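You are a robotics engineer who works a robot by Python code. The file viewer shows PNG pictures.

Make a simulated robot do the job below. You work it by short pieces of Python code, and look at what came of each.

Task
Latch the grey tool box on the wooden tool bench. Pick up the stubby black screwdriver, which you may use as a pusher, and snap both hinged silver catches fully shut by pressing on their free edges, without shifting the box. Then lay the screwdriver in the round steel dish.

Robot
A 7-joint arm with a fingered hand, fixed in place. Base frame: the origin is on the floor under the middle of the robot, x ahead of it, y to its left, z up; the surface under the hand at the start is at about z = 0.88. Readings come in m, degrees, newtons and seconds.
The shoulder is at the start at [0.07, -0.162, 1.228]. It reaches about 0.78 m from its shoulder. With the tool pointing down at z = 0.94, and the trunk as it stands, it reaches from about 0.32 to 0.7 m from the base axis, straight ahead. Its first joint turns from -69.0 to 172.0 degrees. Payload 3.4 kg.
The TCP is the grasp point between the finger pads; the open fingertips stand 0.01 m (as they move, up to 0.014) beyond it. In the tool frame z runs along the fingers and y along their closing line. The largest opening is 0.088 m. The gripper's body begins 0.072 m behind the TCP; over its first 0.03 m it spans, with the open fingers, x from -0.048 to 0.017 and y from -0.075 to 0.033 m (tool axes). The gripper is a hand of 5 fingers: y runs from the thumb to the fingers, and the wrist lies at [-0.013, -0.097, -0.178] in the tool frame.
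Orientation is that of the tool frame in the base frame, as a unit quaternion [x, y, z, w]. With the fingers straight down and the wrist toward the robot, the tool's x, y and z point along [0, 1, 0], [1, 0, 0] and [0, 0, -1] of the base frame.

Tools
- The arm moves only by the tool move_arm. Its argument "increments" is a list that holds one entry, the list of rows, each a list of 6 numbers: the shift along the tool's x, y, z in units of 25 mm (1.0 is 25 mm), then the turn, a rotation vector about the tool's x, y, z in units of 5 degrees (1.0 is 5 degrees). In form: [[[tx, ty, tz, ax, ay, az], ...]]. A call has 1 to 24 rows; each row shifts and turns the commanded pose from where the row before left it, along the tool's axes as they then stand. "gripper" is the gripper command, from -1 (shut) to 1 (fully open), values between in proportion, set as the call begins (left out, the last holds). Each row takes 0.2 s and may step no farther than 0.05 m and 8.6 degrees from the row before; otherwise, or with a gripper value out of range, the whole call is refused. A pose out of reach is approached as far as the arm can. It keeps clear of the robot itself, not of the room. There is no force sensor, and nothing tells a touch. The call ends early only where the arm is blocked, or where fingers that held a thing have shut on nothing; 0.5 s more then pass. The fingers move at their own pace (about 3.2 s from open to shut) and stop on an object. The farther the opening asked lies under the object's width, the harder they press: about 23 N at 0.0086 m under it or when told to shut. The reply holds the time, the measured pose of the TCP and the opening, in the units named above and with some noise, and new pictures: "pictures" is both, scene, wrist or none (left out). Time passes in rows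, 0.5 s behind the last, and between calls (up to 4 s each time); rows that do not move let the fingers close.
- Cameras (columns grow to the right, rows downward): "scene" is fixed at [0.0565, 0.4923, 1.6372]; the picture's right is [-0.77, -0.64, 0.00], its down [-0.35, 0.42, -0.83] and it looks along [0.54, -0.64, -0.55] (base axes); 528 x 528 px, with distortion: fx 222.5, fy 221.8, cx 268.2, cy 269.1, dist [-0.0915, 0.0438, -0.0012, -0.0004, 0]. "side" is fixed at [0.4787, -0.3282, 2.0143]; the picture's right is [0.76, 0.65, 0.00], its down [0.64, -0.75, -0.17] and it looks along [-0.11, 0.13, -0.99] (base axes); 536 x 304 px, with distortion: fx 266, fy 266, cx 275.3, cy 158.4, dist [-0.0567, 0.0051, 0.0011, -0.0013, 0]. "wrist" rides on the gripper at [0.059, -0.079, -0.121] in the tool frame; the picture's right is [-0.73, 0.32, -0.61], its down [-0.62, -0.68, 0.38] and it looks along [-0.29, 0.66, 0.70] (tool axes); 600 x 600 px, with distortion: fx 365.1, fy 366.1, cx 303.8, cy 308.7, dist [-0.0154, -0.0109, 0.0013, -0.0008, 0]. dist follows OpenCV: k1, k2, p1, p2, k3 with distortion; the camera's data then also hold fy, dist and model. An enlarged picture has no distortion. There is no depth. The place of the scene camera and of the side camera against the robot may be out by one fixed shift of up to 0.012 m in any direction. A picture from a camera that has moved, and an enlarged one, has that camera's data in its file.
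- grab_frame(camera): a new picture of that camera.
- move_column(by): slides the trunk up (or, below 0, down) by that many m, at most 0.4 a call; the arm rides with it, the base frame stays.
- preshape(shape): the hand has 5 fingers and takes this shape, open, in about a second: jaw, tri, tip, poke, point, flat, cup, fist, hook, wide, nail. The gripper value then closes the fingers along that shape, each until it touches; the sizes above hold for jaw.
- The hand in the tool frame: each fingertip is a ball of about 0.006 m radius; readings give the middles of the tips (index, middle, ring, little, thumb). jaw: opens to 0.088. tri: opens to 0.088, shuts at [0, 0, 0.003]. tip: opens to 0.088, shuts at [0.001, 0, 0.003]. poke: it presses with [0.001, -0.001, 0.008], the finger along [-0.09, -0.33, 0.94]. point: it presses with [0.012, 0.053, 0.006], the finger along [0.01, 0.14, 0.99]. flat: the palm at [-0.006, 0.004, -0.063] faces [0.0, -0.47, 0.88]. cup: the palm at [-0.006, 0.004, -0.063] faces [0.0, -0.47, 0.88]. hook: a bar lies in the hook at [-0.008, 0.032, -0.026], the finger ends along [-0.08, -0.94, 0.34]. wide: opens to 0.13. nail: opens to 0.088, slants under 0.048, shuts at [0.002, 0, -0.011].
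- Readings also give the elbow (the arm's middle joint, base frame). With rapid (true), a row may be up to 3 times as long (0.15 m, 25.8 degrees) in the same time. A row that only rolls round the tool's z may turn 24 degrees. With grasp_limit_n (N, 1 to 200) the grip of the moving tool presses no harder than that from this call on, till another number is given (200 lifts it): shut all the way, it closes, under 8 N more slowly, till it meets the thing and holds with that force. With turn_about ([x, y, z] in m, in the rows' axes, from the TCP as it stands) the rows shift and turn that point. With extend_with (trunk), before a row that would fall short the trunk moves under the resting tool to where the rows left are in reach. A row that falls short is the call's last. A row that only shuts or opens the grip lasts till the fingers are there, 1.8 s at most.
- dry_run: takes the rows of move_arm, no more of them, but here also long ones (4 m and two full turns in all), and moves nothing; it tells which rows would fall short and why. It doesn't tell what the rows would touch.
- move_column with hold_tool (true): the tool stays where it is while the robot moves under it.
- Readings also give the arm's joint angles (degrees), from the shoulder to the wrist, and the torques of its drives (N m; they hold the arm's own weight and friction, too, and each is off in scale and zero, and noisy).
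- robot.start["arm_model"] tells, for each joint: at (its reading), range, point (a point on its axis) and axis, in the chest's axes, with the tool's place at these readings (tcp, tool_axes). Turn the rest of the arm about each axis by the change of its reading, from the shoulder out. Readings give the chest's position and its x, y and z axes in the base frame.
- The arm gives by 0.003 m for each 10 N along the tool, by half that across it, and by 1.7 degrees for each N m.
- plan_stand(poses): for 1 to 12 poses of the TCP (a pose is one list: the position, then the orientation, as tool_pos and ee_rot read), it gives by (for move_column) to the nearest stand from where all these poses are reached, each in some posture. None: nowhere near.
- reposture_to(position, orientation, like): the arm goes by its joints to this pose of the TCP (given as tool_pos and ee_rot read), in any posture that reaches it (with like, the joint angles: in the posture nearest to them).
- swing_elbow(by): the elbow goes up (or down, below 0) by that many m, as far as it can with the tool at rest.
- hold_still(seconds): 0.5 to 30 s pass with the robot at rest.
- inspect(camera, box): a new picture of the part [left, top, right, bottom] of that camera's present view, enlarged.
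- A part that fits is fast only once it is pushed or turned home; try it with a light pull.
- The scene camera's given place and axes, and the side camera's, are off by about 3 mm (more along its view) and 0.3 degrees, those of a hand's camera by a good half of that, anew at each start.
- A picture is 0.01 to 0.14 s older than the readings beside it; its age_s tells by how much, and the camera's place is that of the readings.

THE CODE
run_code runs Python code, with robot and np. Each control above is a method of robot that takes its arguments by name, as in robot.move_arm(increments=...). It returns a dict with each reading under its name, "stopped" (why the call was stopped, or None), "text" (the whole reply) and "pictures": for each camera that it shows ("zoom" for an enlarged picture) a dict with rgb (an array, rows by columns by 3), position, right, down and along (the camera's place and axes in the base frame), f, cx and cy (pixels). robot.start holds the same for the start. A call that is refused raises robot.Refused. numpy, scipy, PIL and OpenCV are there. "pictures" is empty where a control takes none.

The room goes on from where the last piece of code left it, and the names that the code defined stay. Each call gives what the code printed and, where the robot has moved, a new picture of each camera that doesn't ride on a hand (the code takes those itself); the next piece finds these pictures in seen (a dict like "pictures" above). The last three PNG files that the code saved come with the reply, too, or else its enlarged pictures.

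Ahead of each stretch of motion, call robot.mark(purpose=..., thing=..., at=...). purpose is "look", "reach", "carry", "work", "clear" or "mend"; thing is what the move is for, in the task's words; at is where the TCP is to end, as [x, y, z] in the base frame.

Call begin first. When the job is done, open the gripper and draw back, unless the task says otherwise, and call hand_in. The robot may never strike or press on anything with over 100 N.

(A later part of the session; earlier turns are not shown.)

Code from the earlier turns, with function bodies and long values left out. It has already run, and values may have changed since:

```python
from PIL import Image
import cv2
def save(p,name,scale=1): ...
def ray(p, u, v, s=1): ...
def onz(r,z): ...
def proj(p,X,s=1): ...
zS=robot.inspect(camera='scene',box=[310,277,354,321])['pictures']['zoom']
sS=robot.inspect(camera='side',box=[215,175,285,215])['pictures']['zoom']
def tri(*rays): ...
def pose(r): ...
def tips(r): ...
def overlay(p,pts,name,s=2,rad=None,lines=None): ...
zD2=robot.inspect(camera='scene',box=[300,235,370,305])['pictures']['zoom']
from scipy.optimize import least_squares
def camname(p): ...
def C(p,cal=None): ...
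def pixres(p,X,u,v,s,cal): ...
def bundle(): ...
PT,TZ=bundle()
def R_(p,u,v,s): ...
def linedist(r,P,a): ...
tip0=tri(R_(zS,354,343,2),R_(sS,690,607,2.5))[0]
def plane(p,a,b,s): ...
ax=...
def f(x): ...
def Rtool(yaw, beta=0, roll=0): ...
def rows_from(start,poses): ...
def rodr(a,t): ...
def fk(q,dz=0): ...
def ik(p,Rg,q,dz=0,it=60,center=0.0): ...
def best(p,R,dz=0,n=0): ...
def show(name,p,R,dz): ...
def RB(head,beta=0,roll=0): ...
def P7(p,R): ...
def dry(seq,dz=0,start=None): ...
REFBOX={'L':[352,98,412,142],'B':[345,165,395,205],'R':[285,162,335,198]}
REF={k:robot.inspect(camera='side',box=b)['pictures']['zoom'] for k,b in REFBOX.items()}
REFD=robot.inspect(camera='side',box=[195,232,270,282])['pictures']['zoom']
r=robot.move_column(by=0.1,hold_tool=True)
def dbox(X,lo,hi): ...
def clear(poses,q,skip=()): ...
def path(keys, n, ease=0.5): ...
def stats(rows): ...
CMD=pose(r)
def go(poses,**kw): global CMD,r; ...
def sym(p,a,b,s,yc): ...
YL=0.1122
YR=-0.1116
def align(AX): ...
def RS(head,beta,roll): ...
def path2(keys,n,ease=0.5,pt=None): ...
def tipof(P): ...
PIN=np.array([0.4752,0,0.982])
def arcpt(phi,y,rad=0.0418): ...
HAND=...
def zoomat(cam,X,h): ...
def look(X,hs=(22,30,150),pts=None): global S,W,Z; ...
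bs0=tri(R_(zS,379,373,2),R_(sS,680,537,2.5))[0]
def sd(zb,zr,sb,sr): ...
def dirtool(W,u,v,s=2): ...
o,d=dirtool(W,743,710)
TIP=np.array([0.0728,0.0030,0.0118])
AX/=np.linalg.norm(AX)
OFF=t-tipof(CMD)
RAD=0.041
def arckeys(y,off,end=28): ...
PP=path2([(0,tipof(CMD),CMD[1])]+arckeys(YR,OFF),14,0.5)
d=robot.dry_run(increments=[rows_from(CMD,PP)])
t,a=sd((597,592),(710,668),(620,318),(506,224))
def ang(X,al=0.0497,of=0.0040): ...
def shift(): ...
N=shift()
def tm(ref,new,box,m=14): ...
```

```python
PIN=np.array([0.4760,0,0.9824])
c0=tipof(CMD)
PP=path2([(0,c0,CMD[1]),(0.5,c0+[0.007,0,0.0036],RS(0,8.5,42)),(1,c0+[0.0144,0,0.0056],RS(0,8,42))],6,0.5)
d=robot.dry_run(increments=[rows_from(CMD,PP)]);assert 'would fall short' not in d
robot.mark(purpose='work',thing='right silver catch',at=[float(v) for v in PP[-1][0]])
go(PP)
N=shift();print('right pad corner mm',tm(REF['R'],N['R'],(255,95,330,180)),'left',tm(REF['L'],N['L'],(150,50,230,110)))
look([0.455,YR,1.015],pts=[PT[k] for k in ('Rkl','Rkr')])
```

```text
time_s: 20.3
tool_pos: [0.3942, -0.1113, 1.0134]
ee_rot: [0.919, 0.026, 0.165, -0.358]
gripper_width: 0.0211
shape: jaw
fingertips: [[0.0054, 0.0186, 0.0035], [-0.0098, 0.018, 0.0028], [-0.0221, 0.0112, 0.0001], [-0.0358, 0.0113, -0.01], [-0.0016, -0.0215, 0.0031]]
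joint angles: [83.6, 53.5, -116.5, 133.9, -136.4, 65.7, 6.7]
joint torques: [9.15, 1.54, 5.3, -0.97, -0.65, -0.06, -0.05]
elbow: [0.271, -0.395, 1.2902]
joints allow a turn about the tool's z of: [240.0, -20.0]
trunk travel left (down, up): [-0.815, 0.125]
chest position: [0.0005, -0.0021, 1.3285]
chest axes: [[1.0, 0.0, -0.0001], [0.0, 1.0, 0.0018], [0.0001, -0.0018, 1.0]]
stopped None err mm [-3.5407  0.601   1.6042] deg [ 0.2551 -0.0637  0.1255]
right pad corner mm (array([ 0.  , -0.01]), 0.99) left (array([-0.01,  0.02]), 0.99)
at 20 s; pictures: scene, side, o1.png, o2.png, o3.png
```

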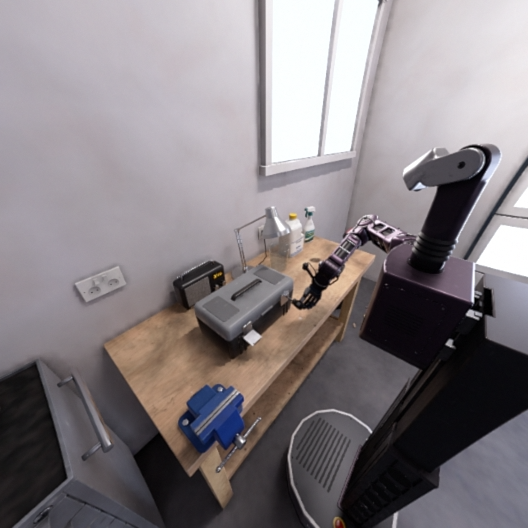

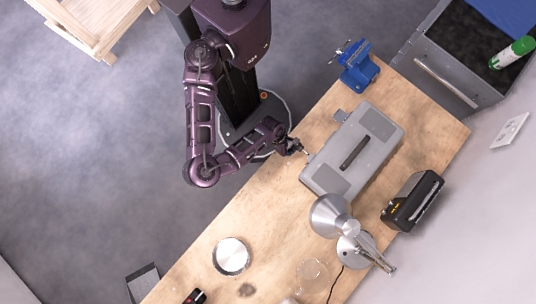

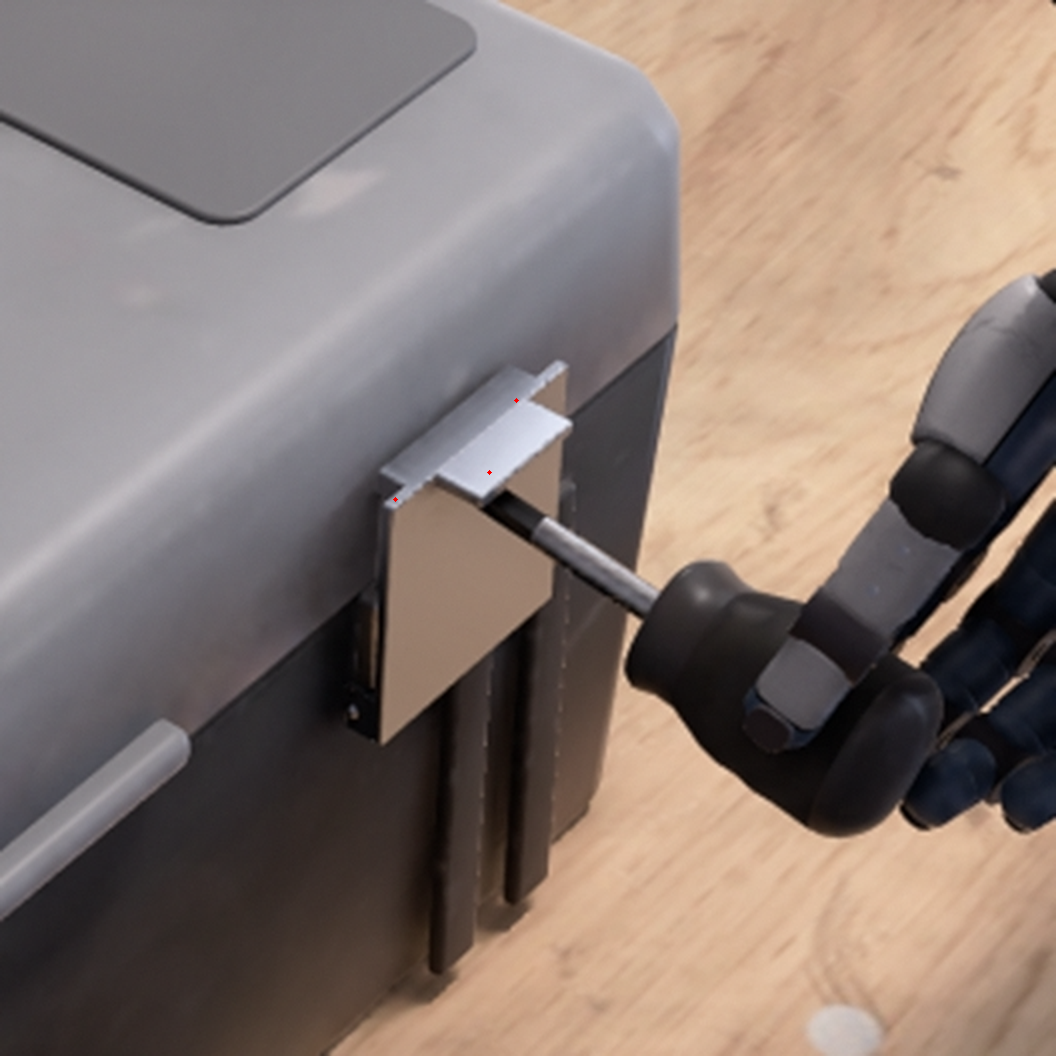

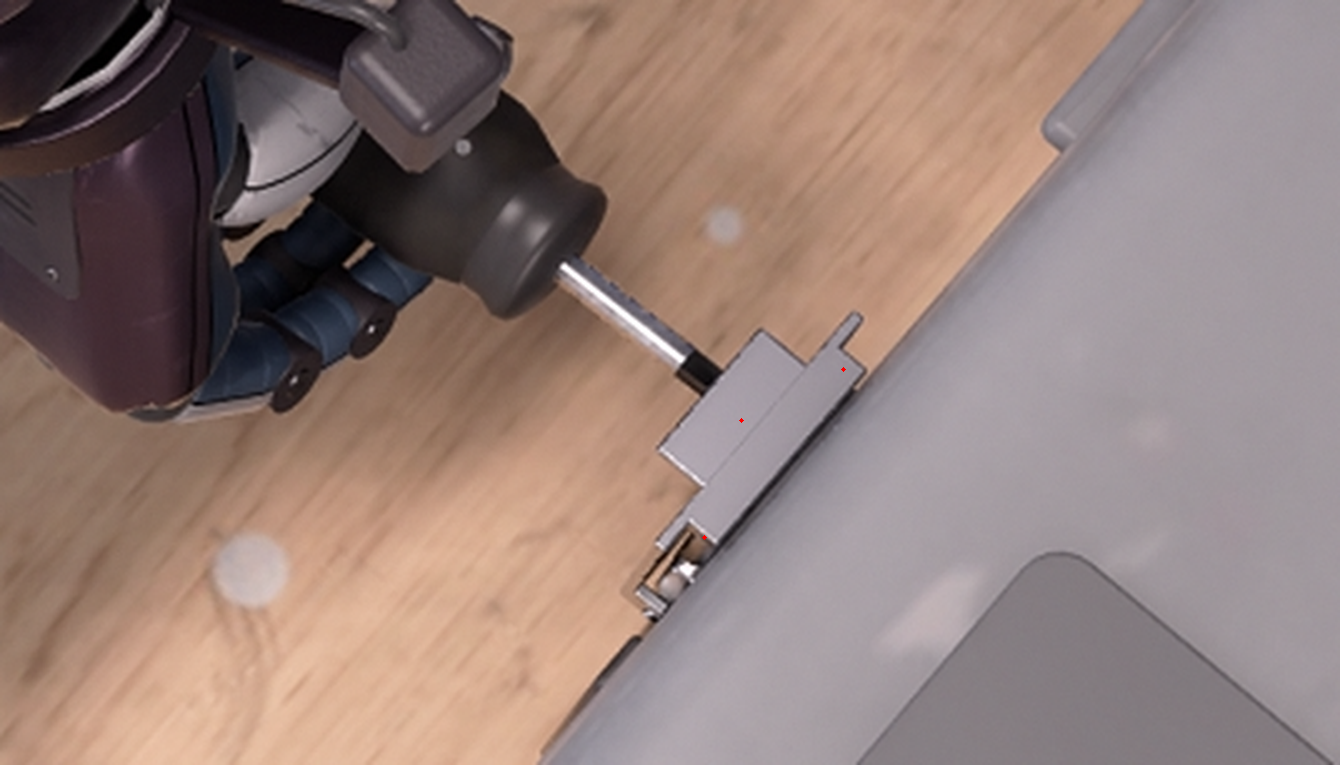

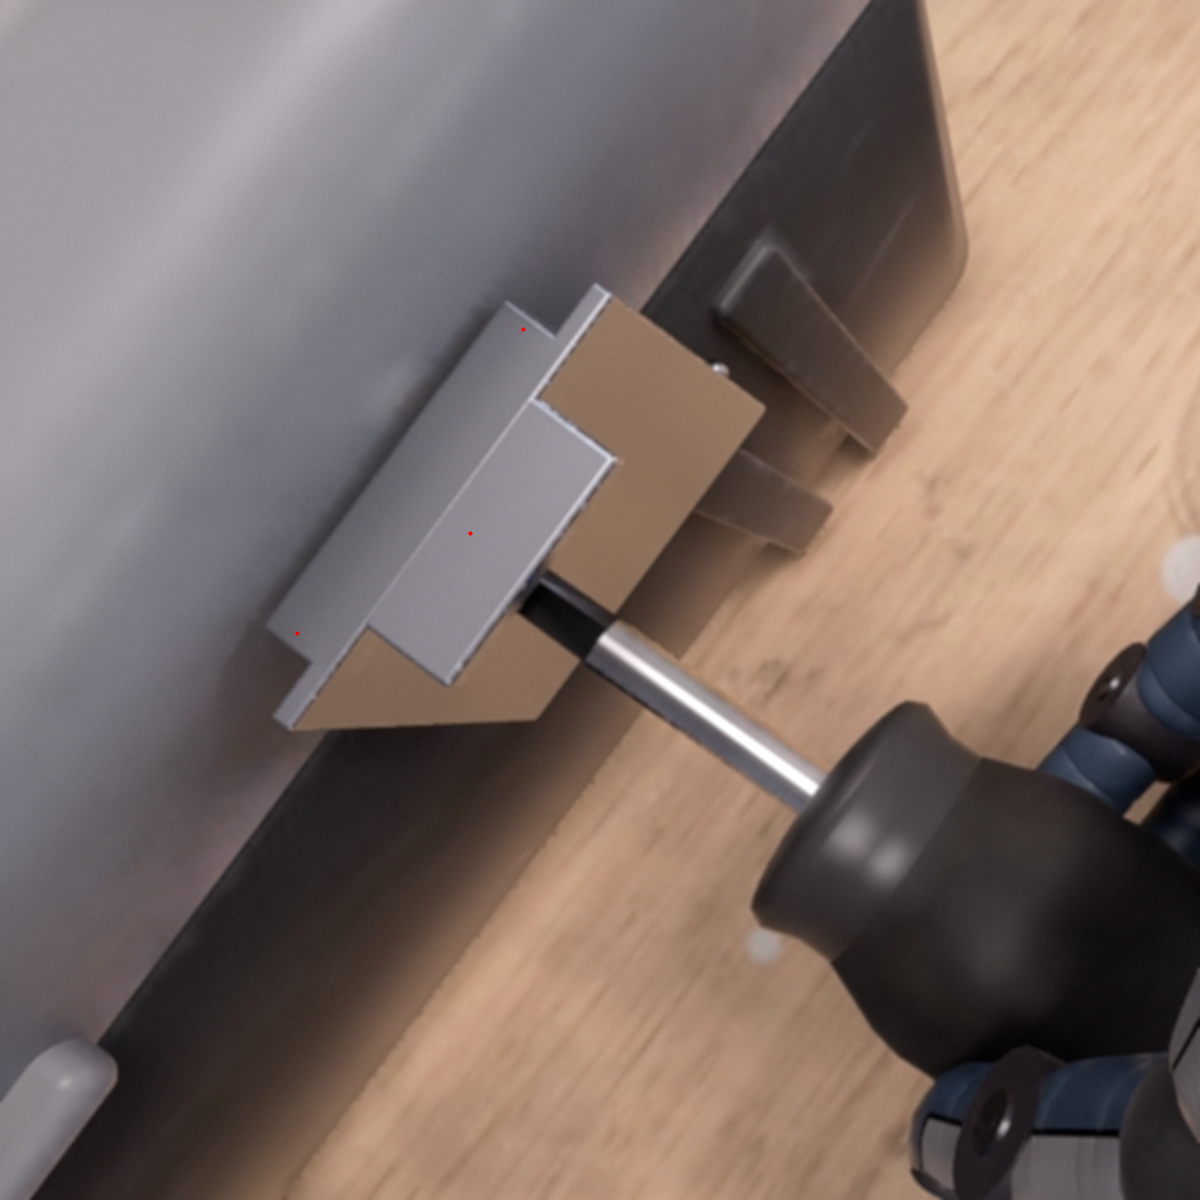

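```python
t,a=sd((536,530),(650,603),(686,362),(567,269))
for nm,a_,b_ in (('inner L',(384,502),(862,318)),('outer L',(392,508),(854,312)),('inner R',(560,360),(664,551)),('outer R',(568,366),(656,545)),('tab L',(481,501),(761,328)),('tab R',(572,423),(657,449)),('lip L',(381,470),(866,370)),('root outer R',(551,598),(625,592))):
    X,e=tri(R_(Z,*a_,2),R_(S,*b_,2.5));print(nm,X,e)
def ony(r_,y):
    o,d=r_;return o+d*(y-o[1])/d[1]
A_=ony(R_(Z,392,508,2),-0.0855);B_=ony(R_(Z,382,744,2),-0.0855);print(A_,B_,'angle',np.degrees(np.arctan2(B_[0]-A_[0],A_[2]-B_[2])))
A_=ony(R_(W,292,730,2),-0.0855);B_=ony(R_(W,536,719,2),-0.0855);print(A_,B_,'angle',np.degrees(np.arctan2(B_[0]-A_[0],A_[2]-B_[2])))
ZR1,SR1=Z,S
```

```text
b [ 0.4536 -0.1079  1.0223] [0.5, 0.5] axis [0.9918 0.0059 0.1275] tip [ 0.4688 -0.1078  1.0242] minus cmd [-0.0016  0.0037 -0.0008] minus meas [ 0.002   0.003  -0.0025]
inner L [ 0.4712 -0.0854  1.0338] [0.1, 0.1]
outer L [ 0.4695 -0.0854  1.0334] [0.0, 0.0]
inner R [ 0.4713 -0.1379  1.0332] [0.1, 0.1]
outer R [ 0.4695 -0.1379  1.0327] [0.2, 0.2]
tab L [ 0.4593 -0.0977  1.0326] [0.0, 0.0]
tab R [ 0.4594 -0.1251  1.0328] [0.0, 0.0]
lip L [ 0.4771 -0.092   1.0337] [0.2, 0.2]
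root outer R [ 0.4697 -0.1372  0.9777] [0.6, 0.6]
[ 0.4696 -0.0855  1.0333] [ 0.4693 -0.0855  0.978 ] angle -0.24004167626904985
[ 0.4682 -0.0855  1.0293] [ 0.4686 -0.0855  0.9729] angle 0.40204670883662613
at 20 s; pictures: none, as the robot has not moved
```

```python
c0=tipof(CMD)
PP=path2([(0,c0,CMD[1]),(0.2,c0+[-0.02,0.016,-0.009],RS(0,7.5,42)),(0.7,[0.437,0.045,0.953],RS(0,4.5,42)),(1,[0.4375,YL-0.002,0.948],RS(0,4,42))],14,0.55)
ARC=path2([(0,tipof(PP[-1]),PP[-1][1])]+arckeys(YL,OFF,7),6)
stats(rows_from(CMD,PP));clear(PP+ARC,r['joint angles'],skip=('cR',))
print(np.array([tipof(P) for P in PP]))
d=robot.dry_run(increments=[rows_from(CMD,PP+ARC)]);print(d['text'][:100]);assert 'would fall short' not in d
robot.mark(purpose='reach',thing='left silver catch',at=[float(v) for v in PP[-1][0]])
go(PP)
look([0.43,YL,0.965],hs=(26,30,150),pts=[PT[k] for k in ('Lfl','Lhl','Lhr','Lkl','Lkr')])
ZR2=zoomat('scene',[0.455,YR,1.015],22);save(ZR2,'o3.png',2)
```

```text
14 rows, max step 0.0333 m 0.7 deg
{'box': (0.061, 19), 'handle': (0.153, 13), 'cL': (0.013, 19), 'table': (0.031, 13), 'lamp': (0.118, 19), 'drill': (0.342, 0), 'vise': (0.082, 15)}
margins [10, 9, 8, 9, 10, 12, 12, 13, 14, 15, 16, 17, 17, 17, 16, 15, 14, 15, 17, 19]
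[[ 0.4654 -0.11    1.0239]
 [ 0.459  -0.1062  1.0218]
 [ 0.4527 -0.0998  1.0184]
 [ 0.4487 -0.0901  1.0131]
 [ 0.4452 -0.0721  1.003 ]
 [ 0.442  -0.0464  0.9892]
 [ 0.4395 -0.0164  0.9742]
 [ 0.4378  0.0138  0.9614]
 [ 0.437   0.0397  0.9538]
 [ 0.437   0.0598  0.9514]
 [ 0.437   0.077   0.9497]
 [ 0.4372  0.0912  0.9486]
 [ 0.4373  0.1023  0.9481]
 [ 0.4375  0.1102  0.948 ]]
every row is in reach
fingertips at the last pose, as now bent (base frame): [[0.405, 0.101, 0.998],
time_s: 23.5
tool_pos: [0.3602, 0.1106, 0.941]
ee_rot: [0.924, 0.013, 0.135, -0.357]
gripper_width: 0.0211
shape: jaw
fingertips: [[0.0054, 0.0186, 0.0035], [-0.0097, 0.0167, 0.0029], [-0.0227, 0.0095, -0.0007], [-0.0358, 0.0113, -0.01], [-0.0002, -0.0226, 0.0032]]
joint angles: [74.7, 4.8, -118.3, 109.5, -132.9, 71.4, 32.8]
joint torques: [9.15, -1.02, 5.31, -0.15, -0.34, 0.17, -0.08]
elbow: [0.364, -0.1615, 1.232]
joints allow a turn about the tool's z of: [320.0, -50.0]
trunk travel left (down, up): [-0.815, 0.125]
chest position: [0.0003, -0.0008, 1.329]
chest axes: [[1.0, 0.0, -0.0008], [0.0, 1.0, 0.0005], [0.0008, -0.0005, 1.0]]
stopped None err mm [-3.9421  0.8151  1.1564] deg [ 0.103  -0.2796 -0.0587]
at 24 s; pictures: scene, side, o1.png, o2.png, o3.png
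```

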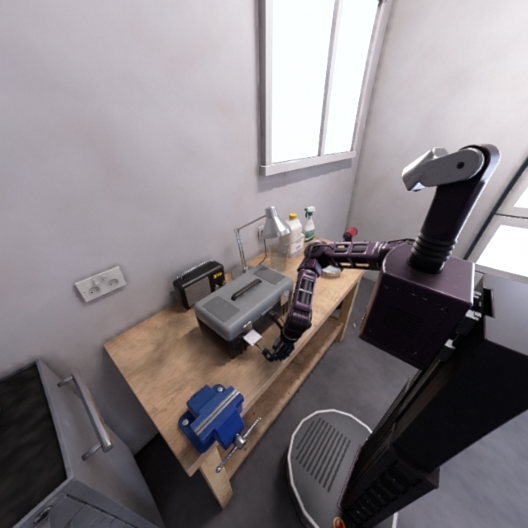

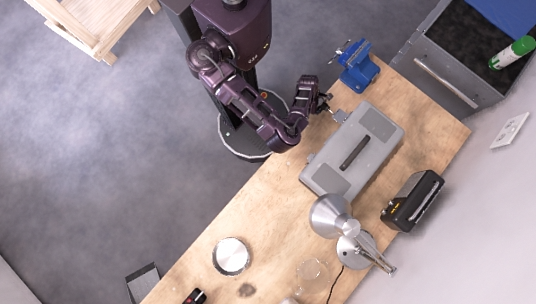

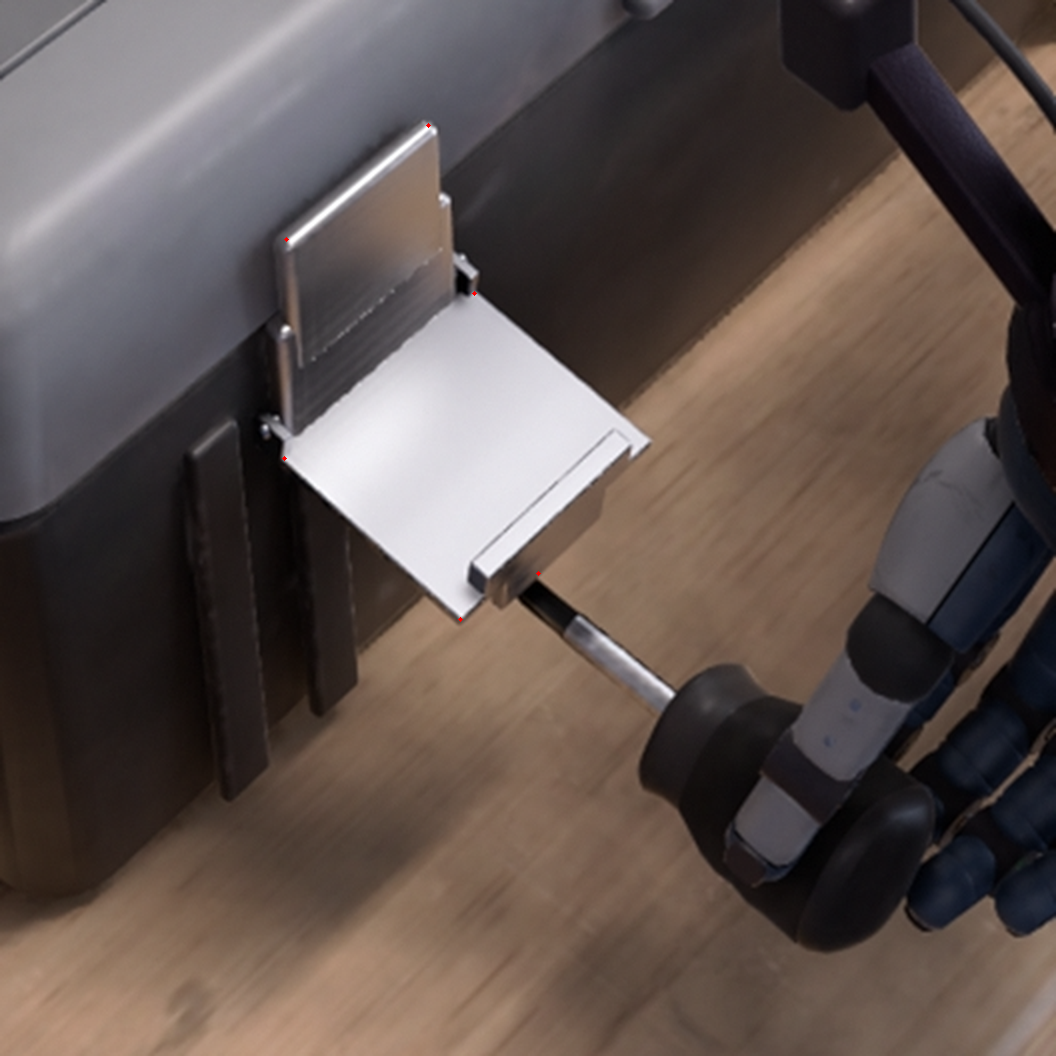

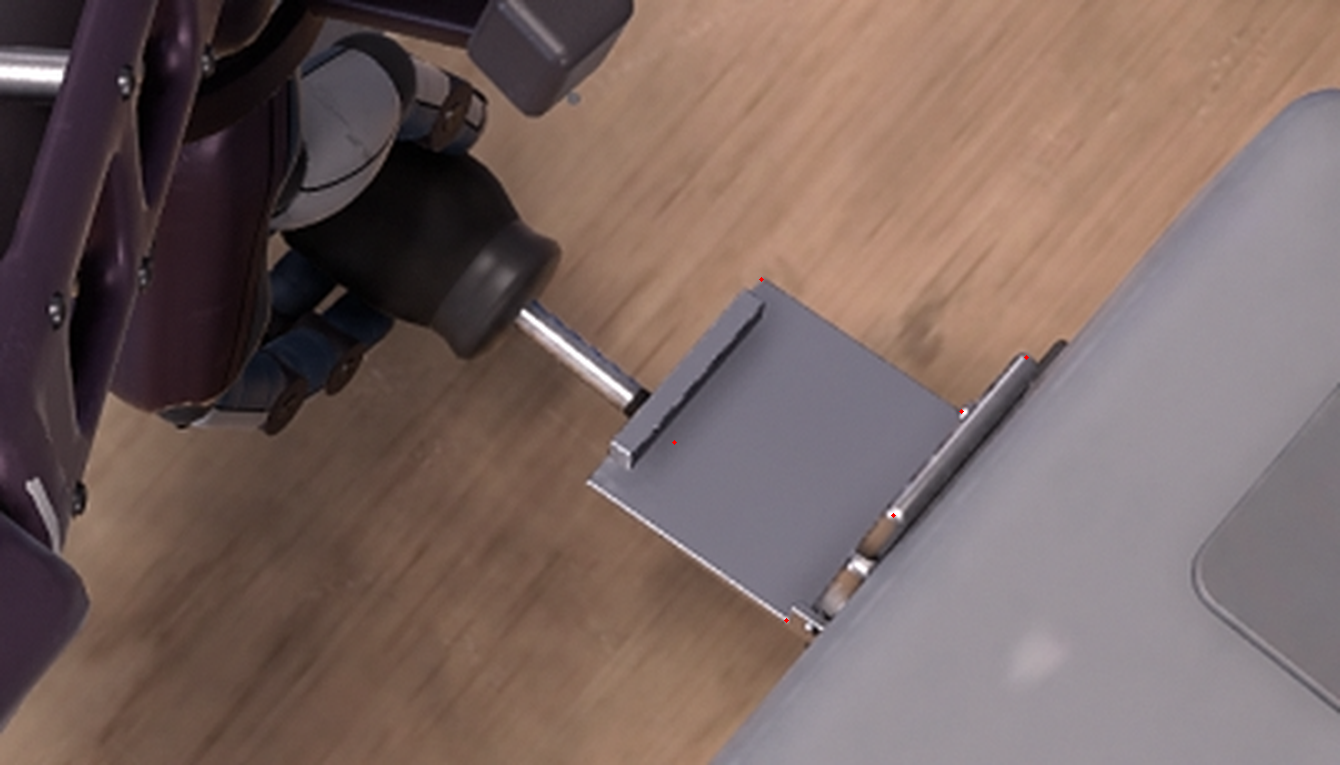

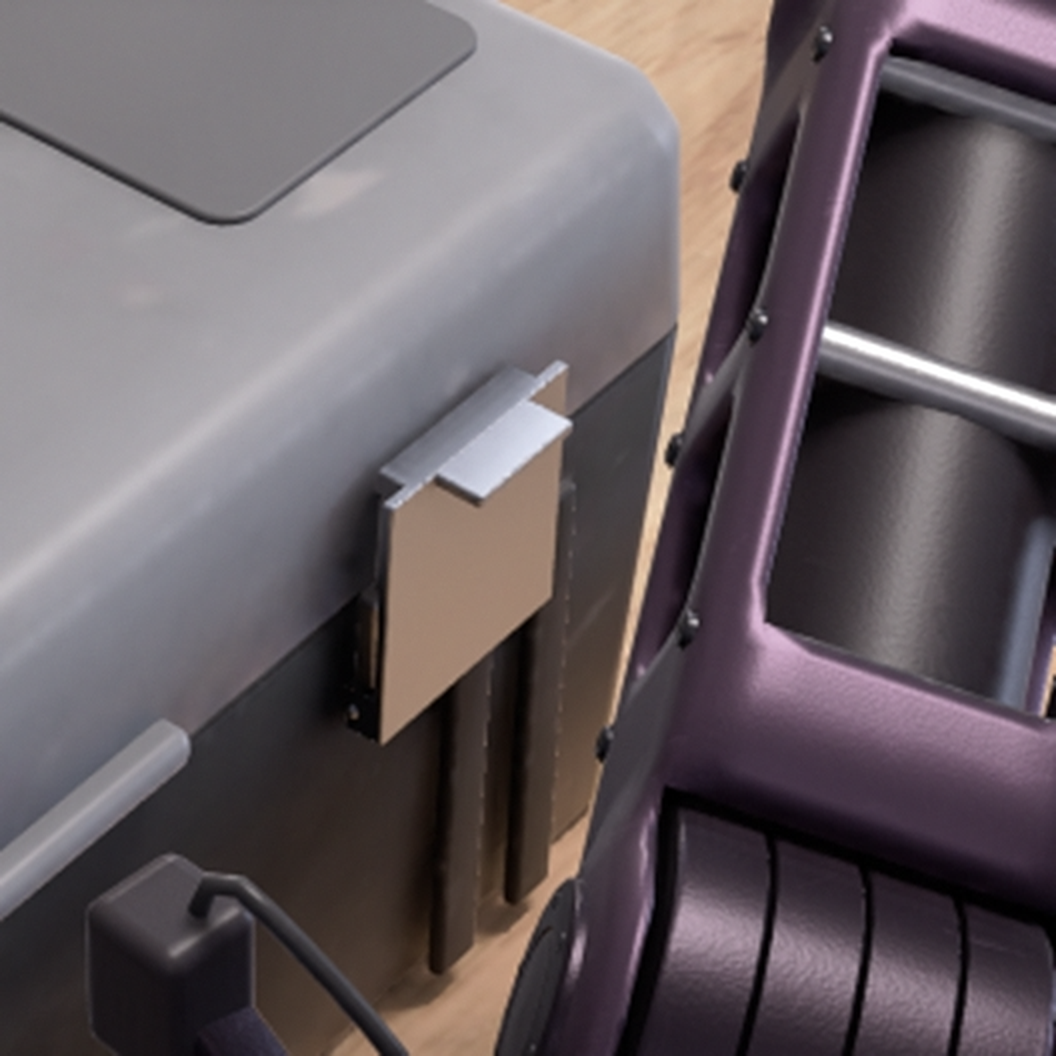

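```python
t,a=sd((573,626),(668,702),(630,396),(524,311))
OFFL=t-tipof(CMD);assert np.linalg.norm(OFFL)<0.007
offL=OFFL-np.array([-0.0008,0,0.0006])
K=[(0,tipof(CMD),CMD[1])]+[(tt*0.76,p_,R_k) for tt,p_,R_k in arckeys(YL,offL)]+[(0.88,np.array([0.4621,YL,1.0223])-OFFL,RS(0,8.5,42)),(1,np.array([0.4688,YL,1.0242])-OFFL,RS(0,8,42))]
PP=path2(K,19,0.5)
stats(rows_from(CMD,PP));clear(PP,r['joint angles'],skip=('cR','cL'));print(np.array([tipof(P)+OFFL for P in PP]))
d=robot.dry_run(increments=[rows_from(CMD,PP)]);assert 'would fall short' not in d
robot.mark(purpose='work',thing='left silver catch',at=[float(v) for v in PP[-1][0]])
go(PP)
N=shift();print('right pad corner mm',tm(REF['R'],N['R'],(255,95,330,180)),'left',tm(REF['L'],N['L'],(150,50,230,110)))
look([0.455,YL,1.015],hs=(26,30,150))
```

```text
b [0.4216 0.1138 0.9469] [0.3, 0.3] axis [ 0.9987 -0.0179  0.047 ] tip [0.4369 0.1135 0.9476] minus cmd [-0.0006  0.0033 -0.0004] minus meas [ 0.0034  0.0026 -0.0019]
19 rows, max step 0.0066 m 0.8 deg
{'box': (0.064, 18), 'handle': (0.154, 18), 'table': (0.035, 0), 'lamp': (0.118, 18), 'drill': (0.515, 0), 'vise': (0.085, 0)}
margins [14, 15, 16, 16, 16, 15, 15, 15, 15, 16, 16, 17, 17, 18, 18, 19, 19, 19, 19]
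[[0.4369 0.1131 0.9523]
 [0.4368 0.1127 0.9578]
 [0.4365 0.1124 0.9638]
 [0.4362 0.1122 0.9698]
 [0.4356 0.1122 0.9754]
 [0.4346 0.1122 0.9806]
 [0.4343 0.1122 0.9862]
 [0.4353 0.1122 0.9921]
 [0.4371 0.1122 0.998 ]
 [0.4398 0.1122 1.0038]
 [0.4436 0.1122 1.0091]
 [0.4481 0.1122 1.0137]
 [0.4533 0.1122 1.0176]
 [0.4573 0.1122 1.02  ]
 [0.46   0.1122 1.0214]
 [0.4625 0.1122 1.0224]
 [0.4649 0.1122 1.0232]
 [0.4671 0.1122 1.0238]
 [0.4688 0.1122 1.0242]]
time_s: 27.6
tool_pos: [0.3931, 0.1101, 1.0136]
ee_rot: [0.919, 0.027, 0.166, -0.356]
gripper_width: 0.0211
shape: jaw
fingertips: [[0.0054, 0.0186, 0.0035], [-0.0097, 0.0167, 0.0029], [-0.0227, 0.0095, -0.0007], [-0.0358, 0.0113, -0.01], [-0.0002, -0.0226, 0.0032]]
joint angles: [89.7, 4.1, -118.7, 114.1, -124.0, 69.0, 34.8]
joint torques: [11.92, 1.4, 5.65, -2.83, -0.77, 0.41, -0.09]
elbow: [0.3821, -0.1617, 1.3115]
joints allow a turn about the tool's z of: [310.0, -50.0]
trunk travel left (down, up): [-0.815, 0.125]
chest position: [-0.0, -0.0005, 1.3291]
chest axes: [[1.0, 0.0, 0.0], [0.0, 1.0, 0.0007], [0.0, -0.0007, 1.0]]
stopped None err mm [-3.6622  1.6097  2.2521] deg [ 0.0284 -0.2157  0.1524]
right pad corner mm (array([0.01, 0.  ]), 0.99) left (array([0.02, 0.04]), 0.99)
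at 28 s; pictures: scene, side, o1.png, o2.png, o3.png
```

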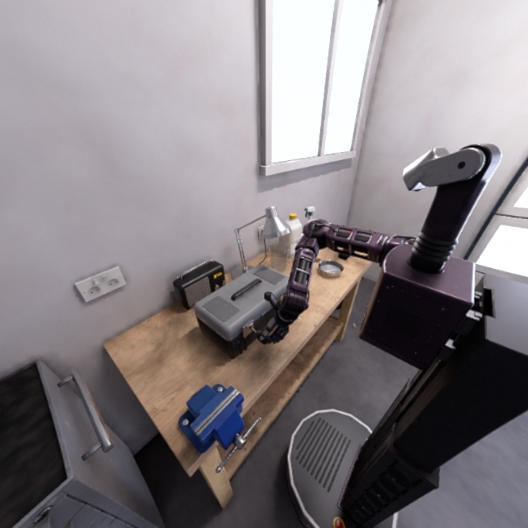

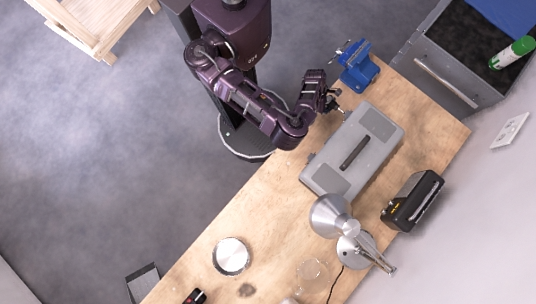

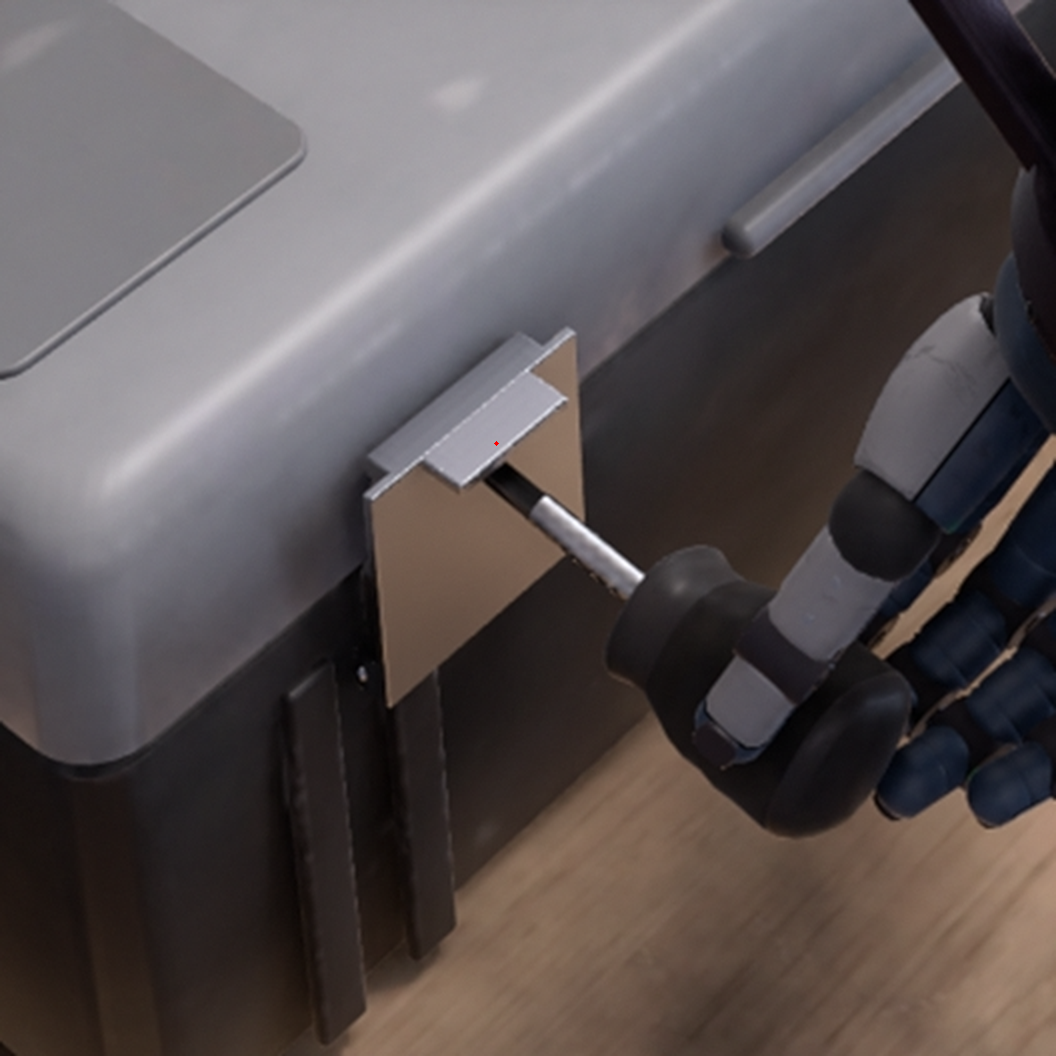

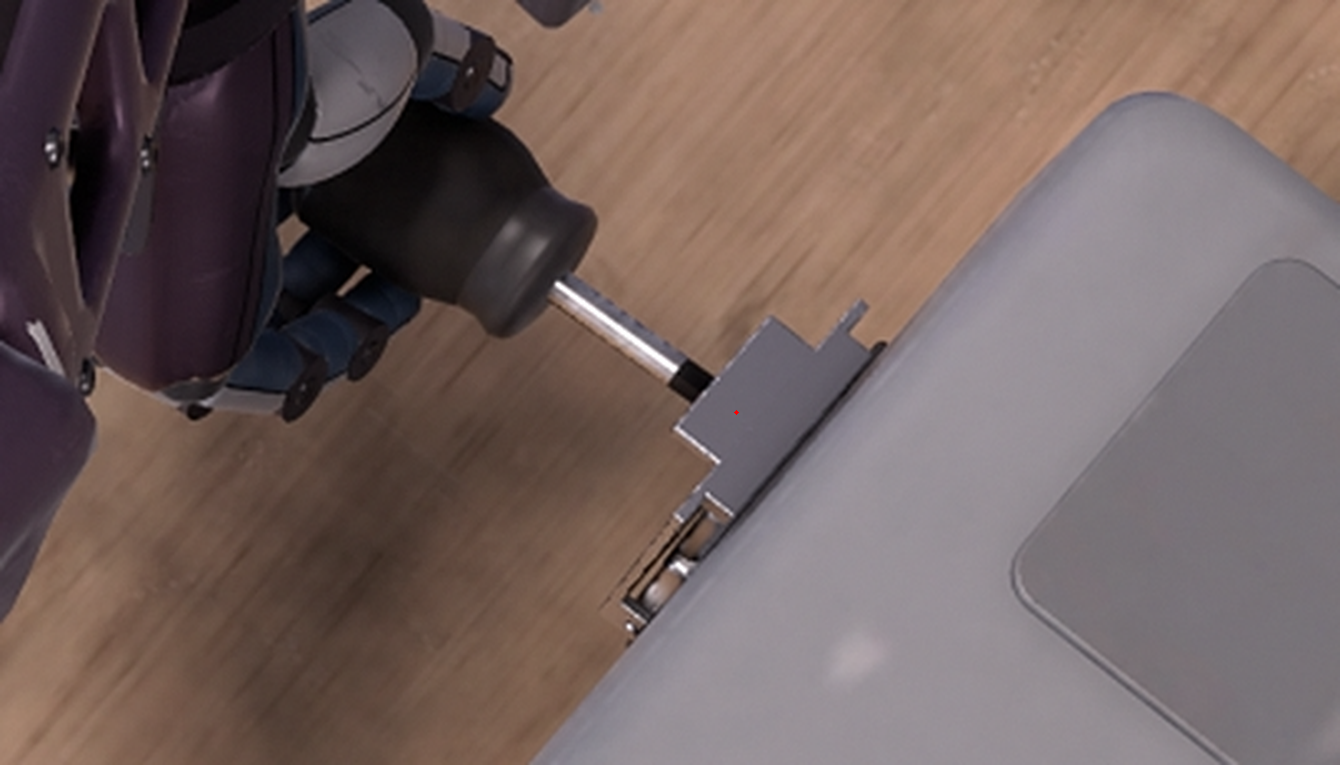

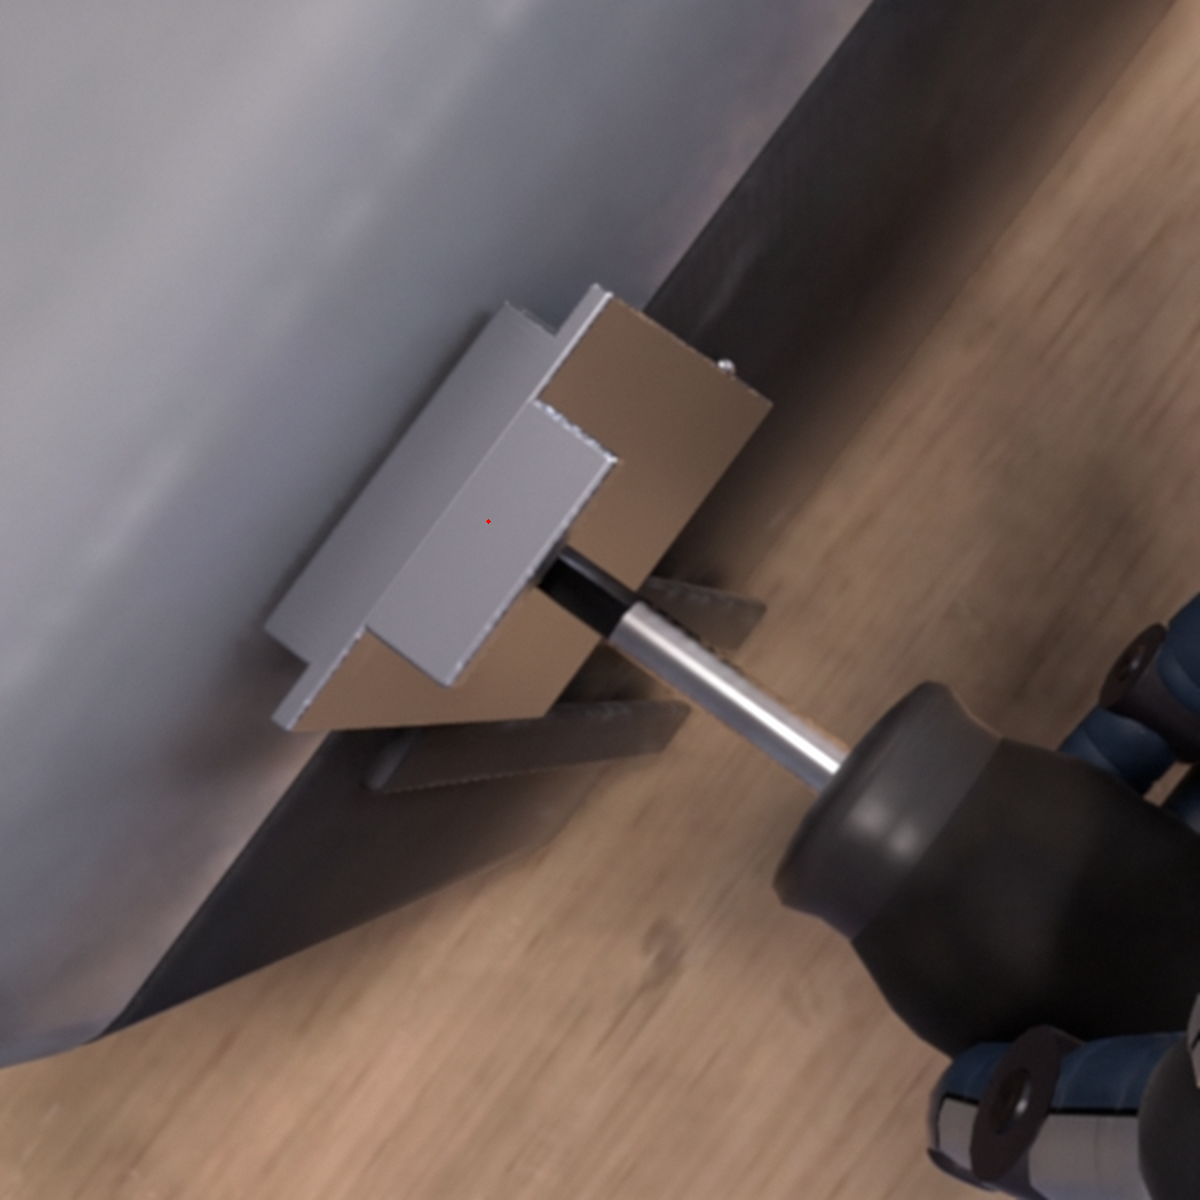

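```python
t,a=sd((536,507),(634,585),(678,371),(560,286))
for nm,a_,b_ in (('outer L',(371,500),(861,298)),('outer R',(576,332),(674,515)),('tab L',(460,487),(770,316)),('tab R',(567,397),(675,428)),('lip L',(368,456),(870,353))):
    X,e=tri(R_(Z,*a_,2),R_(S,*b_,2.5));print(nm,X,e)
A_=ony(R_(Z,371,500,2),0.1383);B_=ony(R_(Z,389,708,2),0.1383);print(A_,B_,'angle',np.degrees(np.arctan2(B_[0]-A_[0],A_[2]-B_[2])))
ZL1=Z
p,R=pose(r);print('axis in tool',R.inv().apply(a))
o,d=dirtool(W,623,620);print('b in tool',o+d*(0.0095-o[2])/d[2])
TIP=np.array([0.0728,0.0018,0.0135]);AX=np.array([0.978,0.06,0.2]);AX/=np.linalg.norm(AX)
DISH=np.array([0.4835,-0.6005])
for h in (0,10,20,30):
    Rd=RS(h,-9,0);a_=Rd.apply(AX);tp=np.r_[DISH+0.049*a_[:2],0.8906+0.0075];show('dish %d'%h,tp-Rd.apply(TIP),Rd,0.1)
```

```text
b [0.4534 0.113  1.021 ] [0.4, 0.4] axis [ 0.993  -0.0005  0.1181] tip [0.4686 0.113  1.0228] minus cmd [-0.0008  0.0041 -0.0018] minus meas [ 0.0029  0.0023 -0.0043]
outer L [0.4692 0.1386 1.0337] [0.2, 0.2]
outer R [0.4691 0.0859 1.0334] [0.3, 0.3]
tab L [0.4594 0.1259 1.0331] [0.0, 0.0]
tab R [0.4594 0.0985 1.0334] [0.2, 0.2]
lip L [0.4768 0.1317 1.0337] [0.1, 0.1]
[0.4692 0.1383 1.0334] [0.4693 0.1383 0.9776] angle 0.06219598744391972
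axis in tool [0.9752 0.0908 0.202 ]
b in tool [0.057  0.0019 0.0095]
dish 0 0.1 [  61.   56. -102.   39. -117.   46.  -83.] err 0.000 margin 35 [ 0.24 -0.4   1.23]
dish 10 0.1 [  59.   59.  -99.   42. -119.   40.  -91.] err 0.000 margin 40 [ 0.22 -0.41  1.23]
dish 20 0.1 [  56.   61.  -95.   41. -117.   33. -103.] err 0.000 margin 39 [ 0.21 -0.42  1.23]
dish 30 0.1 [  54.   61.  -91.   38. -108.   26. -122.] err 0.000 margin 36 [ 0.21 -0.42  1.22]
at 28 s; pictures: none, as the robot has not moved
```

```python
def f(x):
    q=[]
    for p_,L,s_ in((zD2,[(297,490),(345,457),(420,447),(520,468),(570,498),(603,538)],2),(REFD,[(172,146),(266,44),(358,140),(262,239)],1)):
        for uv in L: q.append(np.linalg.norm(onz(R_(p_,*uv,s_),x[2])[:2]-x[:2])-x[3])
    return q
s=least_squares(f,[0.48,-0.6,0.89,0.06]);print('floor',s.x,s.fun)
Rd=RS(5,-9,0);a_=Rd.apply(AX);TPD=np.r_[DISH+0.049*a_[:2],0.8906+0.0075]
c0=tipof(CMD)
PP=path2([(0,c0,CMD[1]),(0.07,c0+[-0.024,-0.022,-0.003],RS(0,7,42)),(0.38,[0.44,-0.16,1.008],RS(0,1,36)),(0.66,[0.475,-0.42,0.992],RS(3,-5,17)),(0.86,[TPD[0]-0.01,TPD[1]+0.028,0.962],RS(5,-8.5,3)),(1,TPD+[0,0,0.028],Rd)],24,0.4)
stats(rows_from(CMD,PP));clear(PP,r['joint angles'],skip=('cR','cL'))
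def rimd(X): return np.hypot(np.linalg.norm(X[:2]-DISH)-0.074,X[2]-0.9234)
print('rim clearance',min(rimd(p+R.apply(c))-rr for p,R in PP for c,rr in HAND+[(TIP,0.003)]))
print(np.array([tipof(P) for P in PP]))
d=robot.dry_run(increments=[rows_from(CMD,PP)]);print(d['text'][:200])
```

```text
floor [ 0.484  -0.5998  0.8946  0.0628] [-0.0004 -0.0003  0.0005  0.0003 -0.0008  0.0003 -0.0001  0.0001  0.0002  0.0002]
24 rows, max step 0.0500 m 4.2 deg
{'box': (0.076, 0), 'handle': (0.163, 0), 'table': (0.035, 23), 'lamp': (0.106, 14), 'drill': (0.049, 23), 'vise': (0.092, 0)}
margins [16, 17, 18, 18, 16, 13, 10, 8, 8, 9, 13, 15, 14, 13, 14, 16, 18, 22, 25, 27, 29, 31, 33, 34]
rim clearance 0.016048611787423207
[[ 0.4579  0.104   1.023 ]
 [ 0.4472  0.0937  1.0217]
 [ 0.4448  0.0786  1.0203]
 [ 0.4434  0.0567  1.0187]
 [ 0.4423  0.0279  1.0171]
 [ 0.4414 -0.0072  1.0153]
 [ 0.4407 -0.0473  1.0135]
 [ 0.4403 -0.0907  1.0115]
 [ 0.44   -0.1349  1.0094]
 [ 0.4403 -0.178   1.007 ]
 [ 0.4433 -0.2239  1.0047]
 [ 0.4489 -0.272   1.0023]
 [ 0.4563 -0.3205  0.9996]
 [ 0.4647 -0.3672  0.9966]
 [ 0.4731 -0.4104  0.993 ]
 [ 0.4825 -0.4512  0.9884]
 [ 0.495  -0.4923  0.9823]
 [ 0.5074 -0.5287  0.9752]
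 [ 0.5172 -0.5559  0.9676]
 [ 0.5228 -0.5714  0.9599]
 [ 0.5266 -0.5822  0.9515]
 [ 0.5294 -0.5902  0.9427]
 [ 0.5311 -0.5948  0.9341]
 [ 0.5317 -0.5963  0.9261]]
every row is in reach
fingertips at the last pose, as now bent (base frame): [[0.465, -0.622, 0.933], [0.45, -0.623, 0.934], [0.436, -0.618, 0.936], [0.422, -0.621, 0.945], [0.454, -0.582, 0.934]]
at 28 s; pictures: scene, side
```

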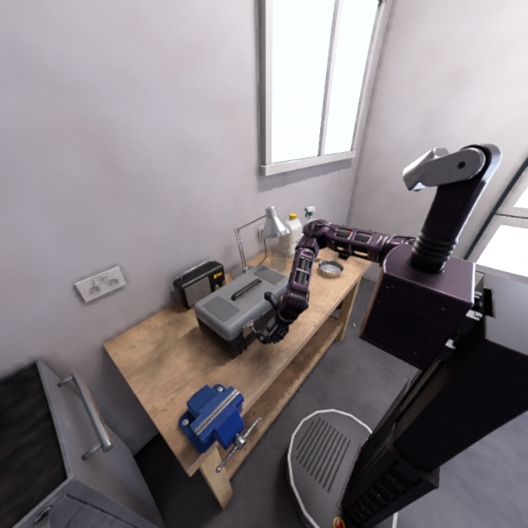

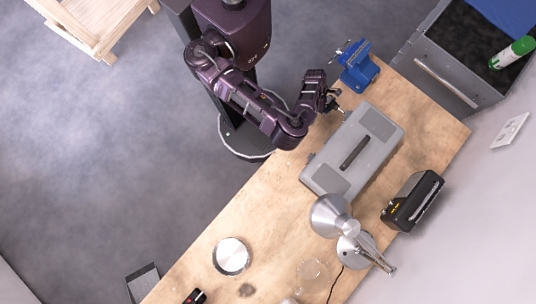

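```python
TPD=np.array([0.5385,-0.589,0.8946+0.0075])
PP=path2([(0,c0,CMD[1]),(0.07,c0+[-0.024,-0.022,-0.003],RS(0,7,42)),(0.38,[0.44,-0.17,1.008],RS(0,1,36)),(0.66,[0.478,-0.42,0.992],RS(3,-5,17)),(0.86,[TPD[0]-0.01,TPD[1]+0.028,0.964],RS(5,-8.5,3)),(1,TPD+[0,0,0.026],Rd)],24,0.4)
stats(rows_from(CMD,PP));clear(PP,r['joint angles'],skip=('cR','cL'))
print('rim clearance',min(rimd(p+R.apply(c))-rr for p,R in PP for c,rr in HAND+[(TIP,0.003)]))
d=robot.dry_run(increments=[rows_from(CMD,PP)]);assert 'would fall short' not in d
robot.mark(purpose='carry',thing='stubby black screwdriver, to the round steel dish',at=[float(v) for v in TPD-Rd.apply(TIP)])
go(PP)
look([0.49,-0.595,0.915],hs=(22,40,230),pts=[np.r_[DISH,0.8906],np.r_[DISH,0.8946]])
```

```text
24 rows, max step 0.0479 m 4.2 deg
{'box': (0.076, 0), 'handle': (0.163, 0), 'table': (0.037, 23), 'lamp': (0.104, 14), 'drill': (0.055, 23), 'vise': (0.092, 0)}
margins [16, 17, 18, 18, 15, 12, 9, 8, 8, 10, 13, 15, 14, 13, 14, 16, 18, 21, 24, 26, 28, 30, 32, 33]
rim clearance 0.015420289127272759
time_s: 33.1
tool_pos: [0.4634, -0.5964, 0.9392]
ee_rot: [0.997, 0.073, 0.022, -0.003]
gripper_width: 0.0211
shape: jaw
fingertips: [[0.0051, 0.0175, 0.0041], [-0.0094, 0.017, 0.0032], [-0.0227, 0.0095, -0.0007], [-0.0358, 0.0113, -0.01], [0.0004, -0.0244, 0.0033]]
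joint angles: [77.0, 61.1, -123.8, 52.8, -113.9, 44.3, -78.3]
joint torques: [9.02, 3.21, 3.45, -3.74, -0.48, 0.1, -0.04]
elbow: [0.2324, -0.4221, 1.273]
joints allow a turn about the tool's z of: [30.0, -40.0]
trunk travel left (down, up): [-0.815, 0.125]
chest position: [0.0002, -0.0024, 1.326]
chest axes: [[1.0, 0.0, -0.0006], [0.0, 1.0, 0.0027], [0.0006, -0.0027, 1.0]]
stopped None err mm [-2.3078  1.6316  0.8501] deg [-0.0373  0.0078 -0.0728]
at 33 s; pictures: scene, side, o1.png, o2.png, o3.png
```

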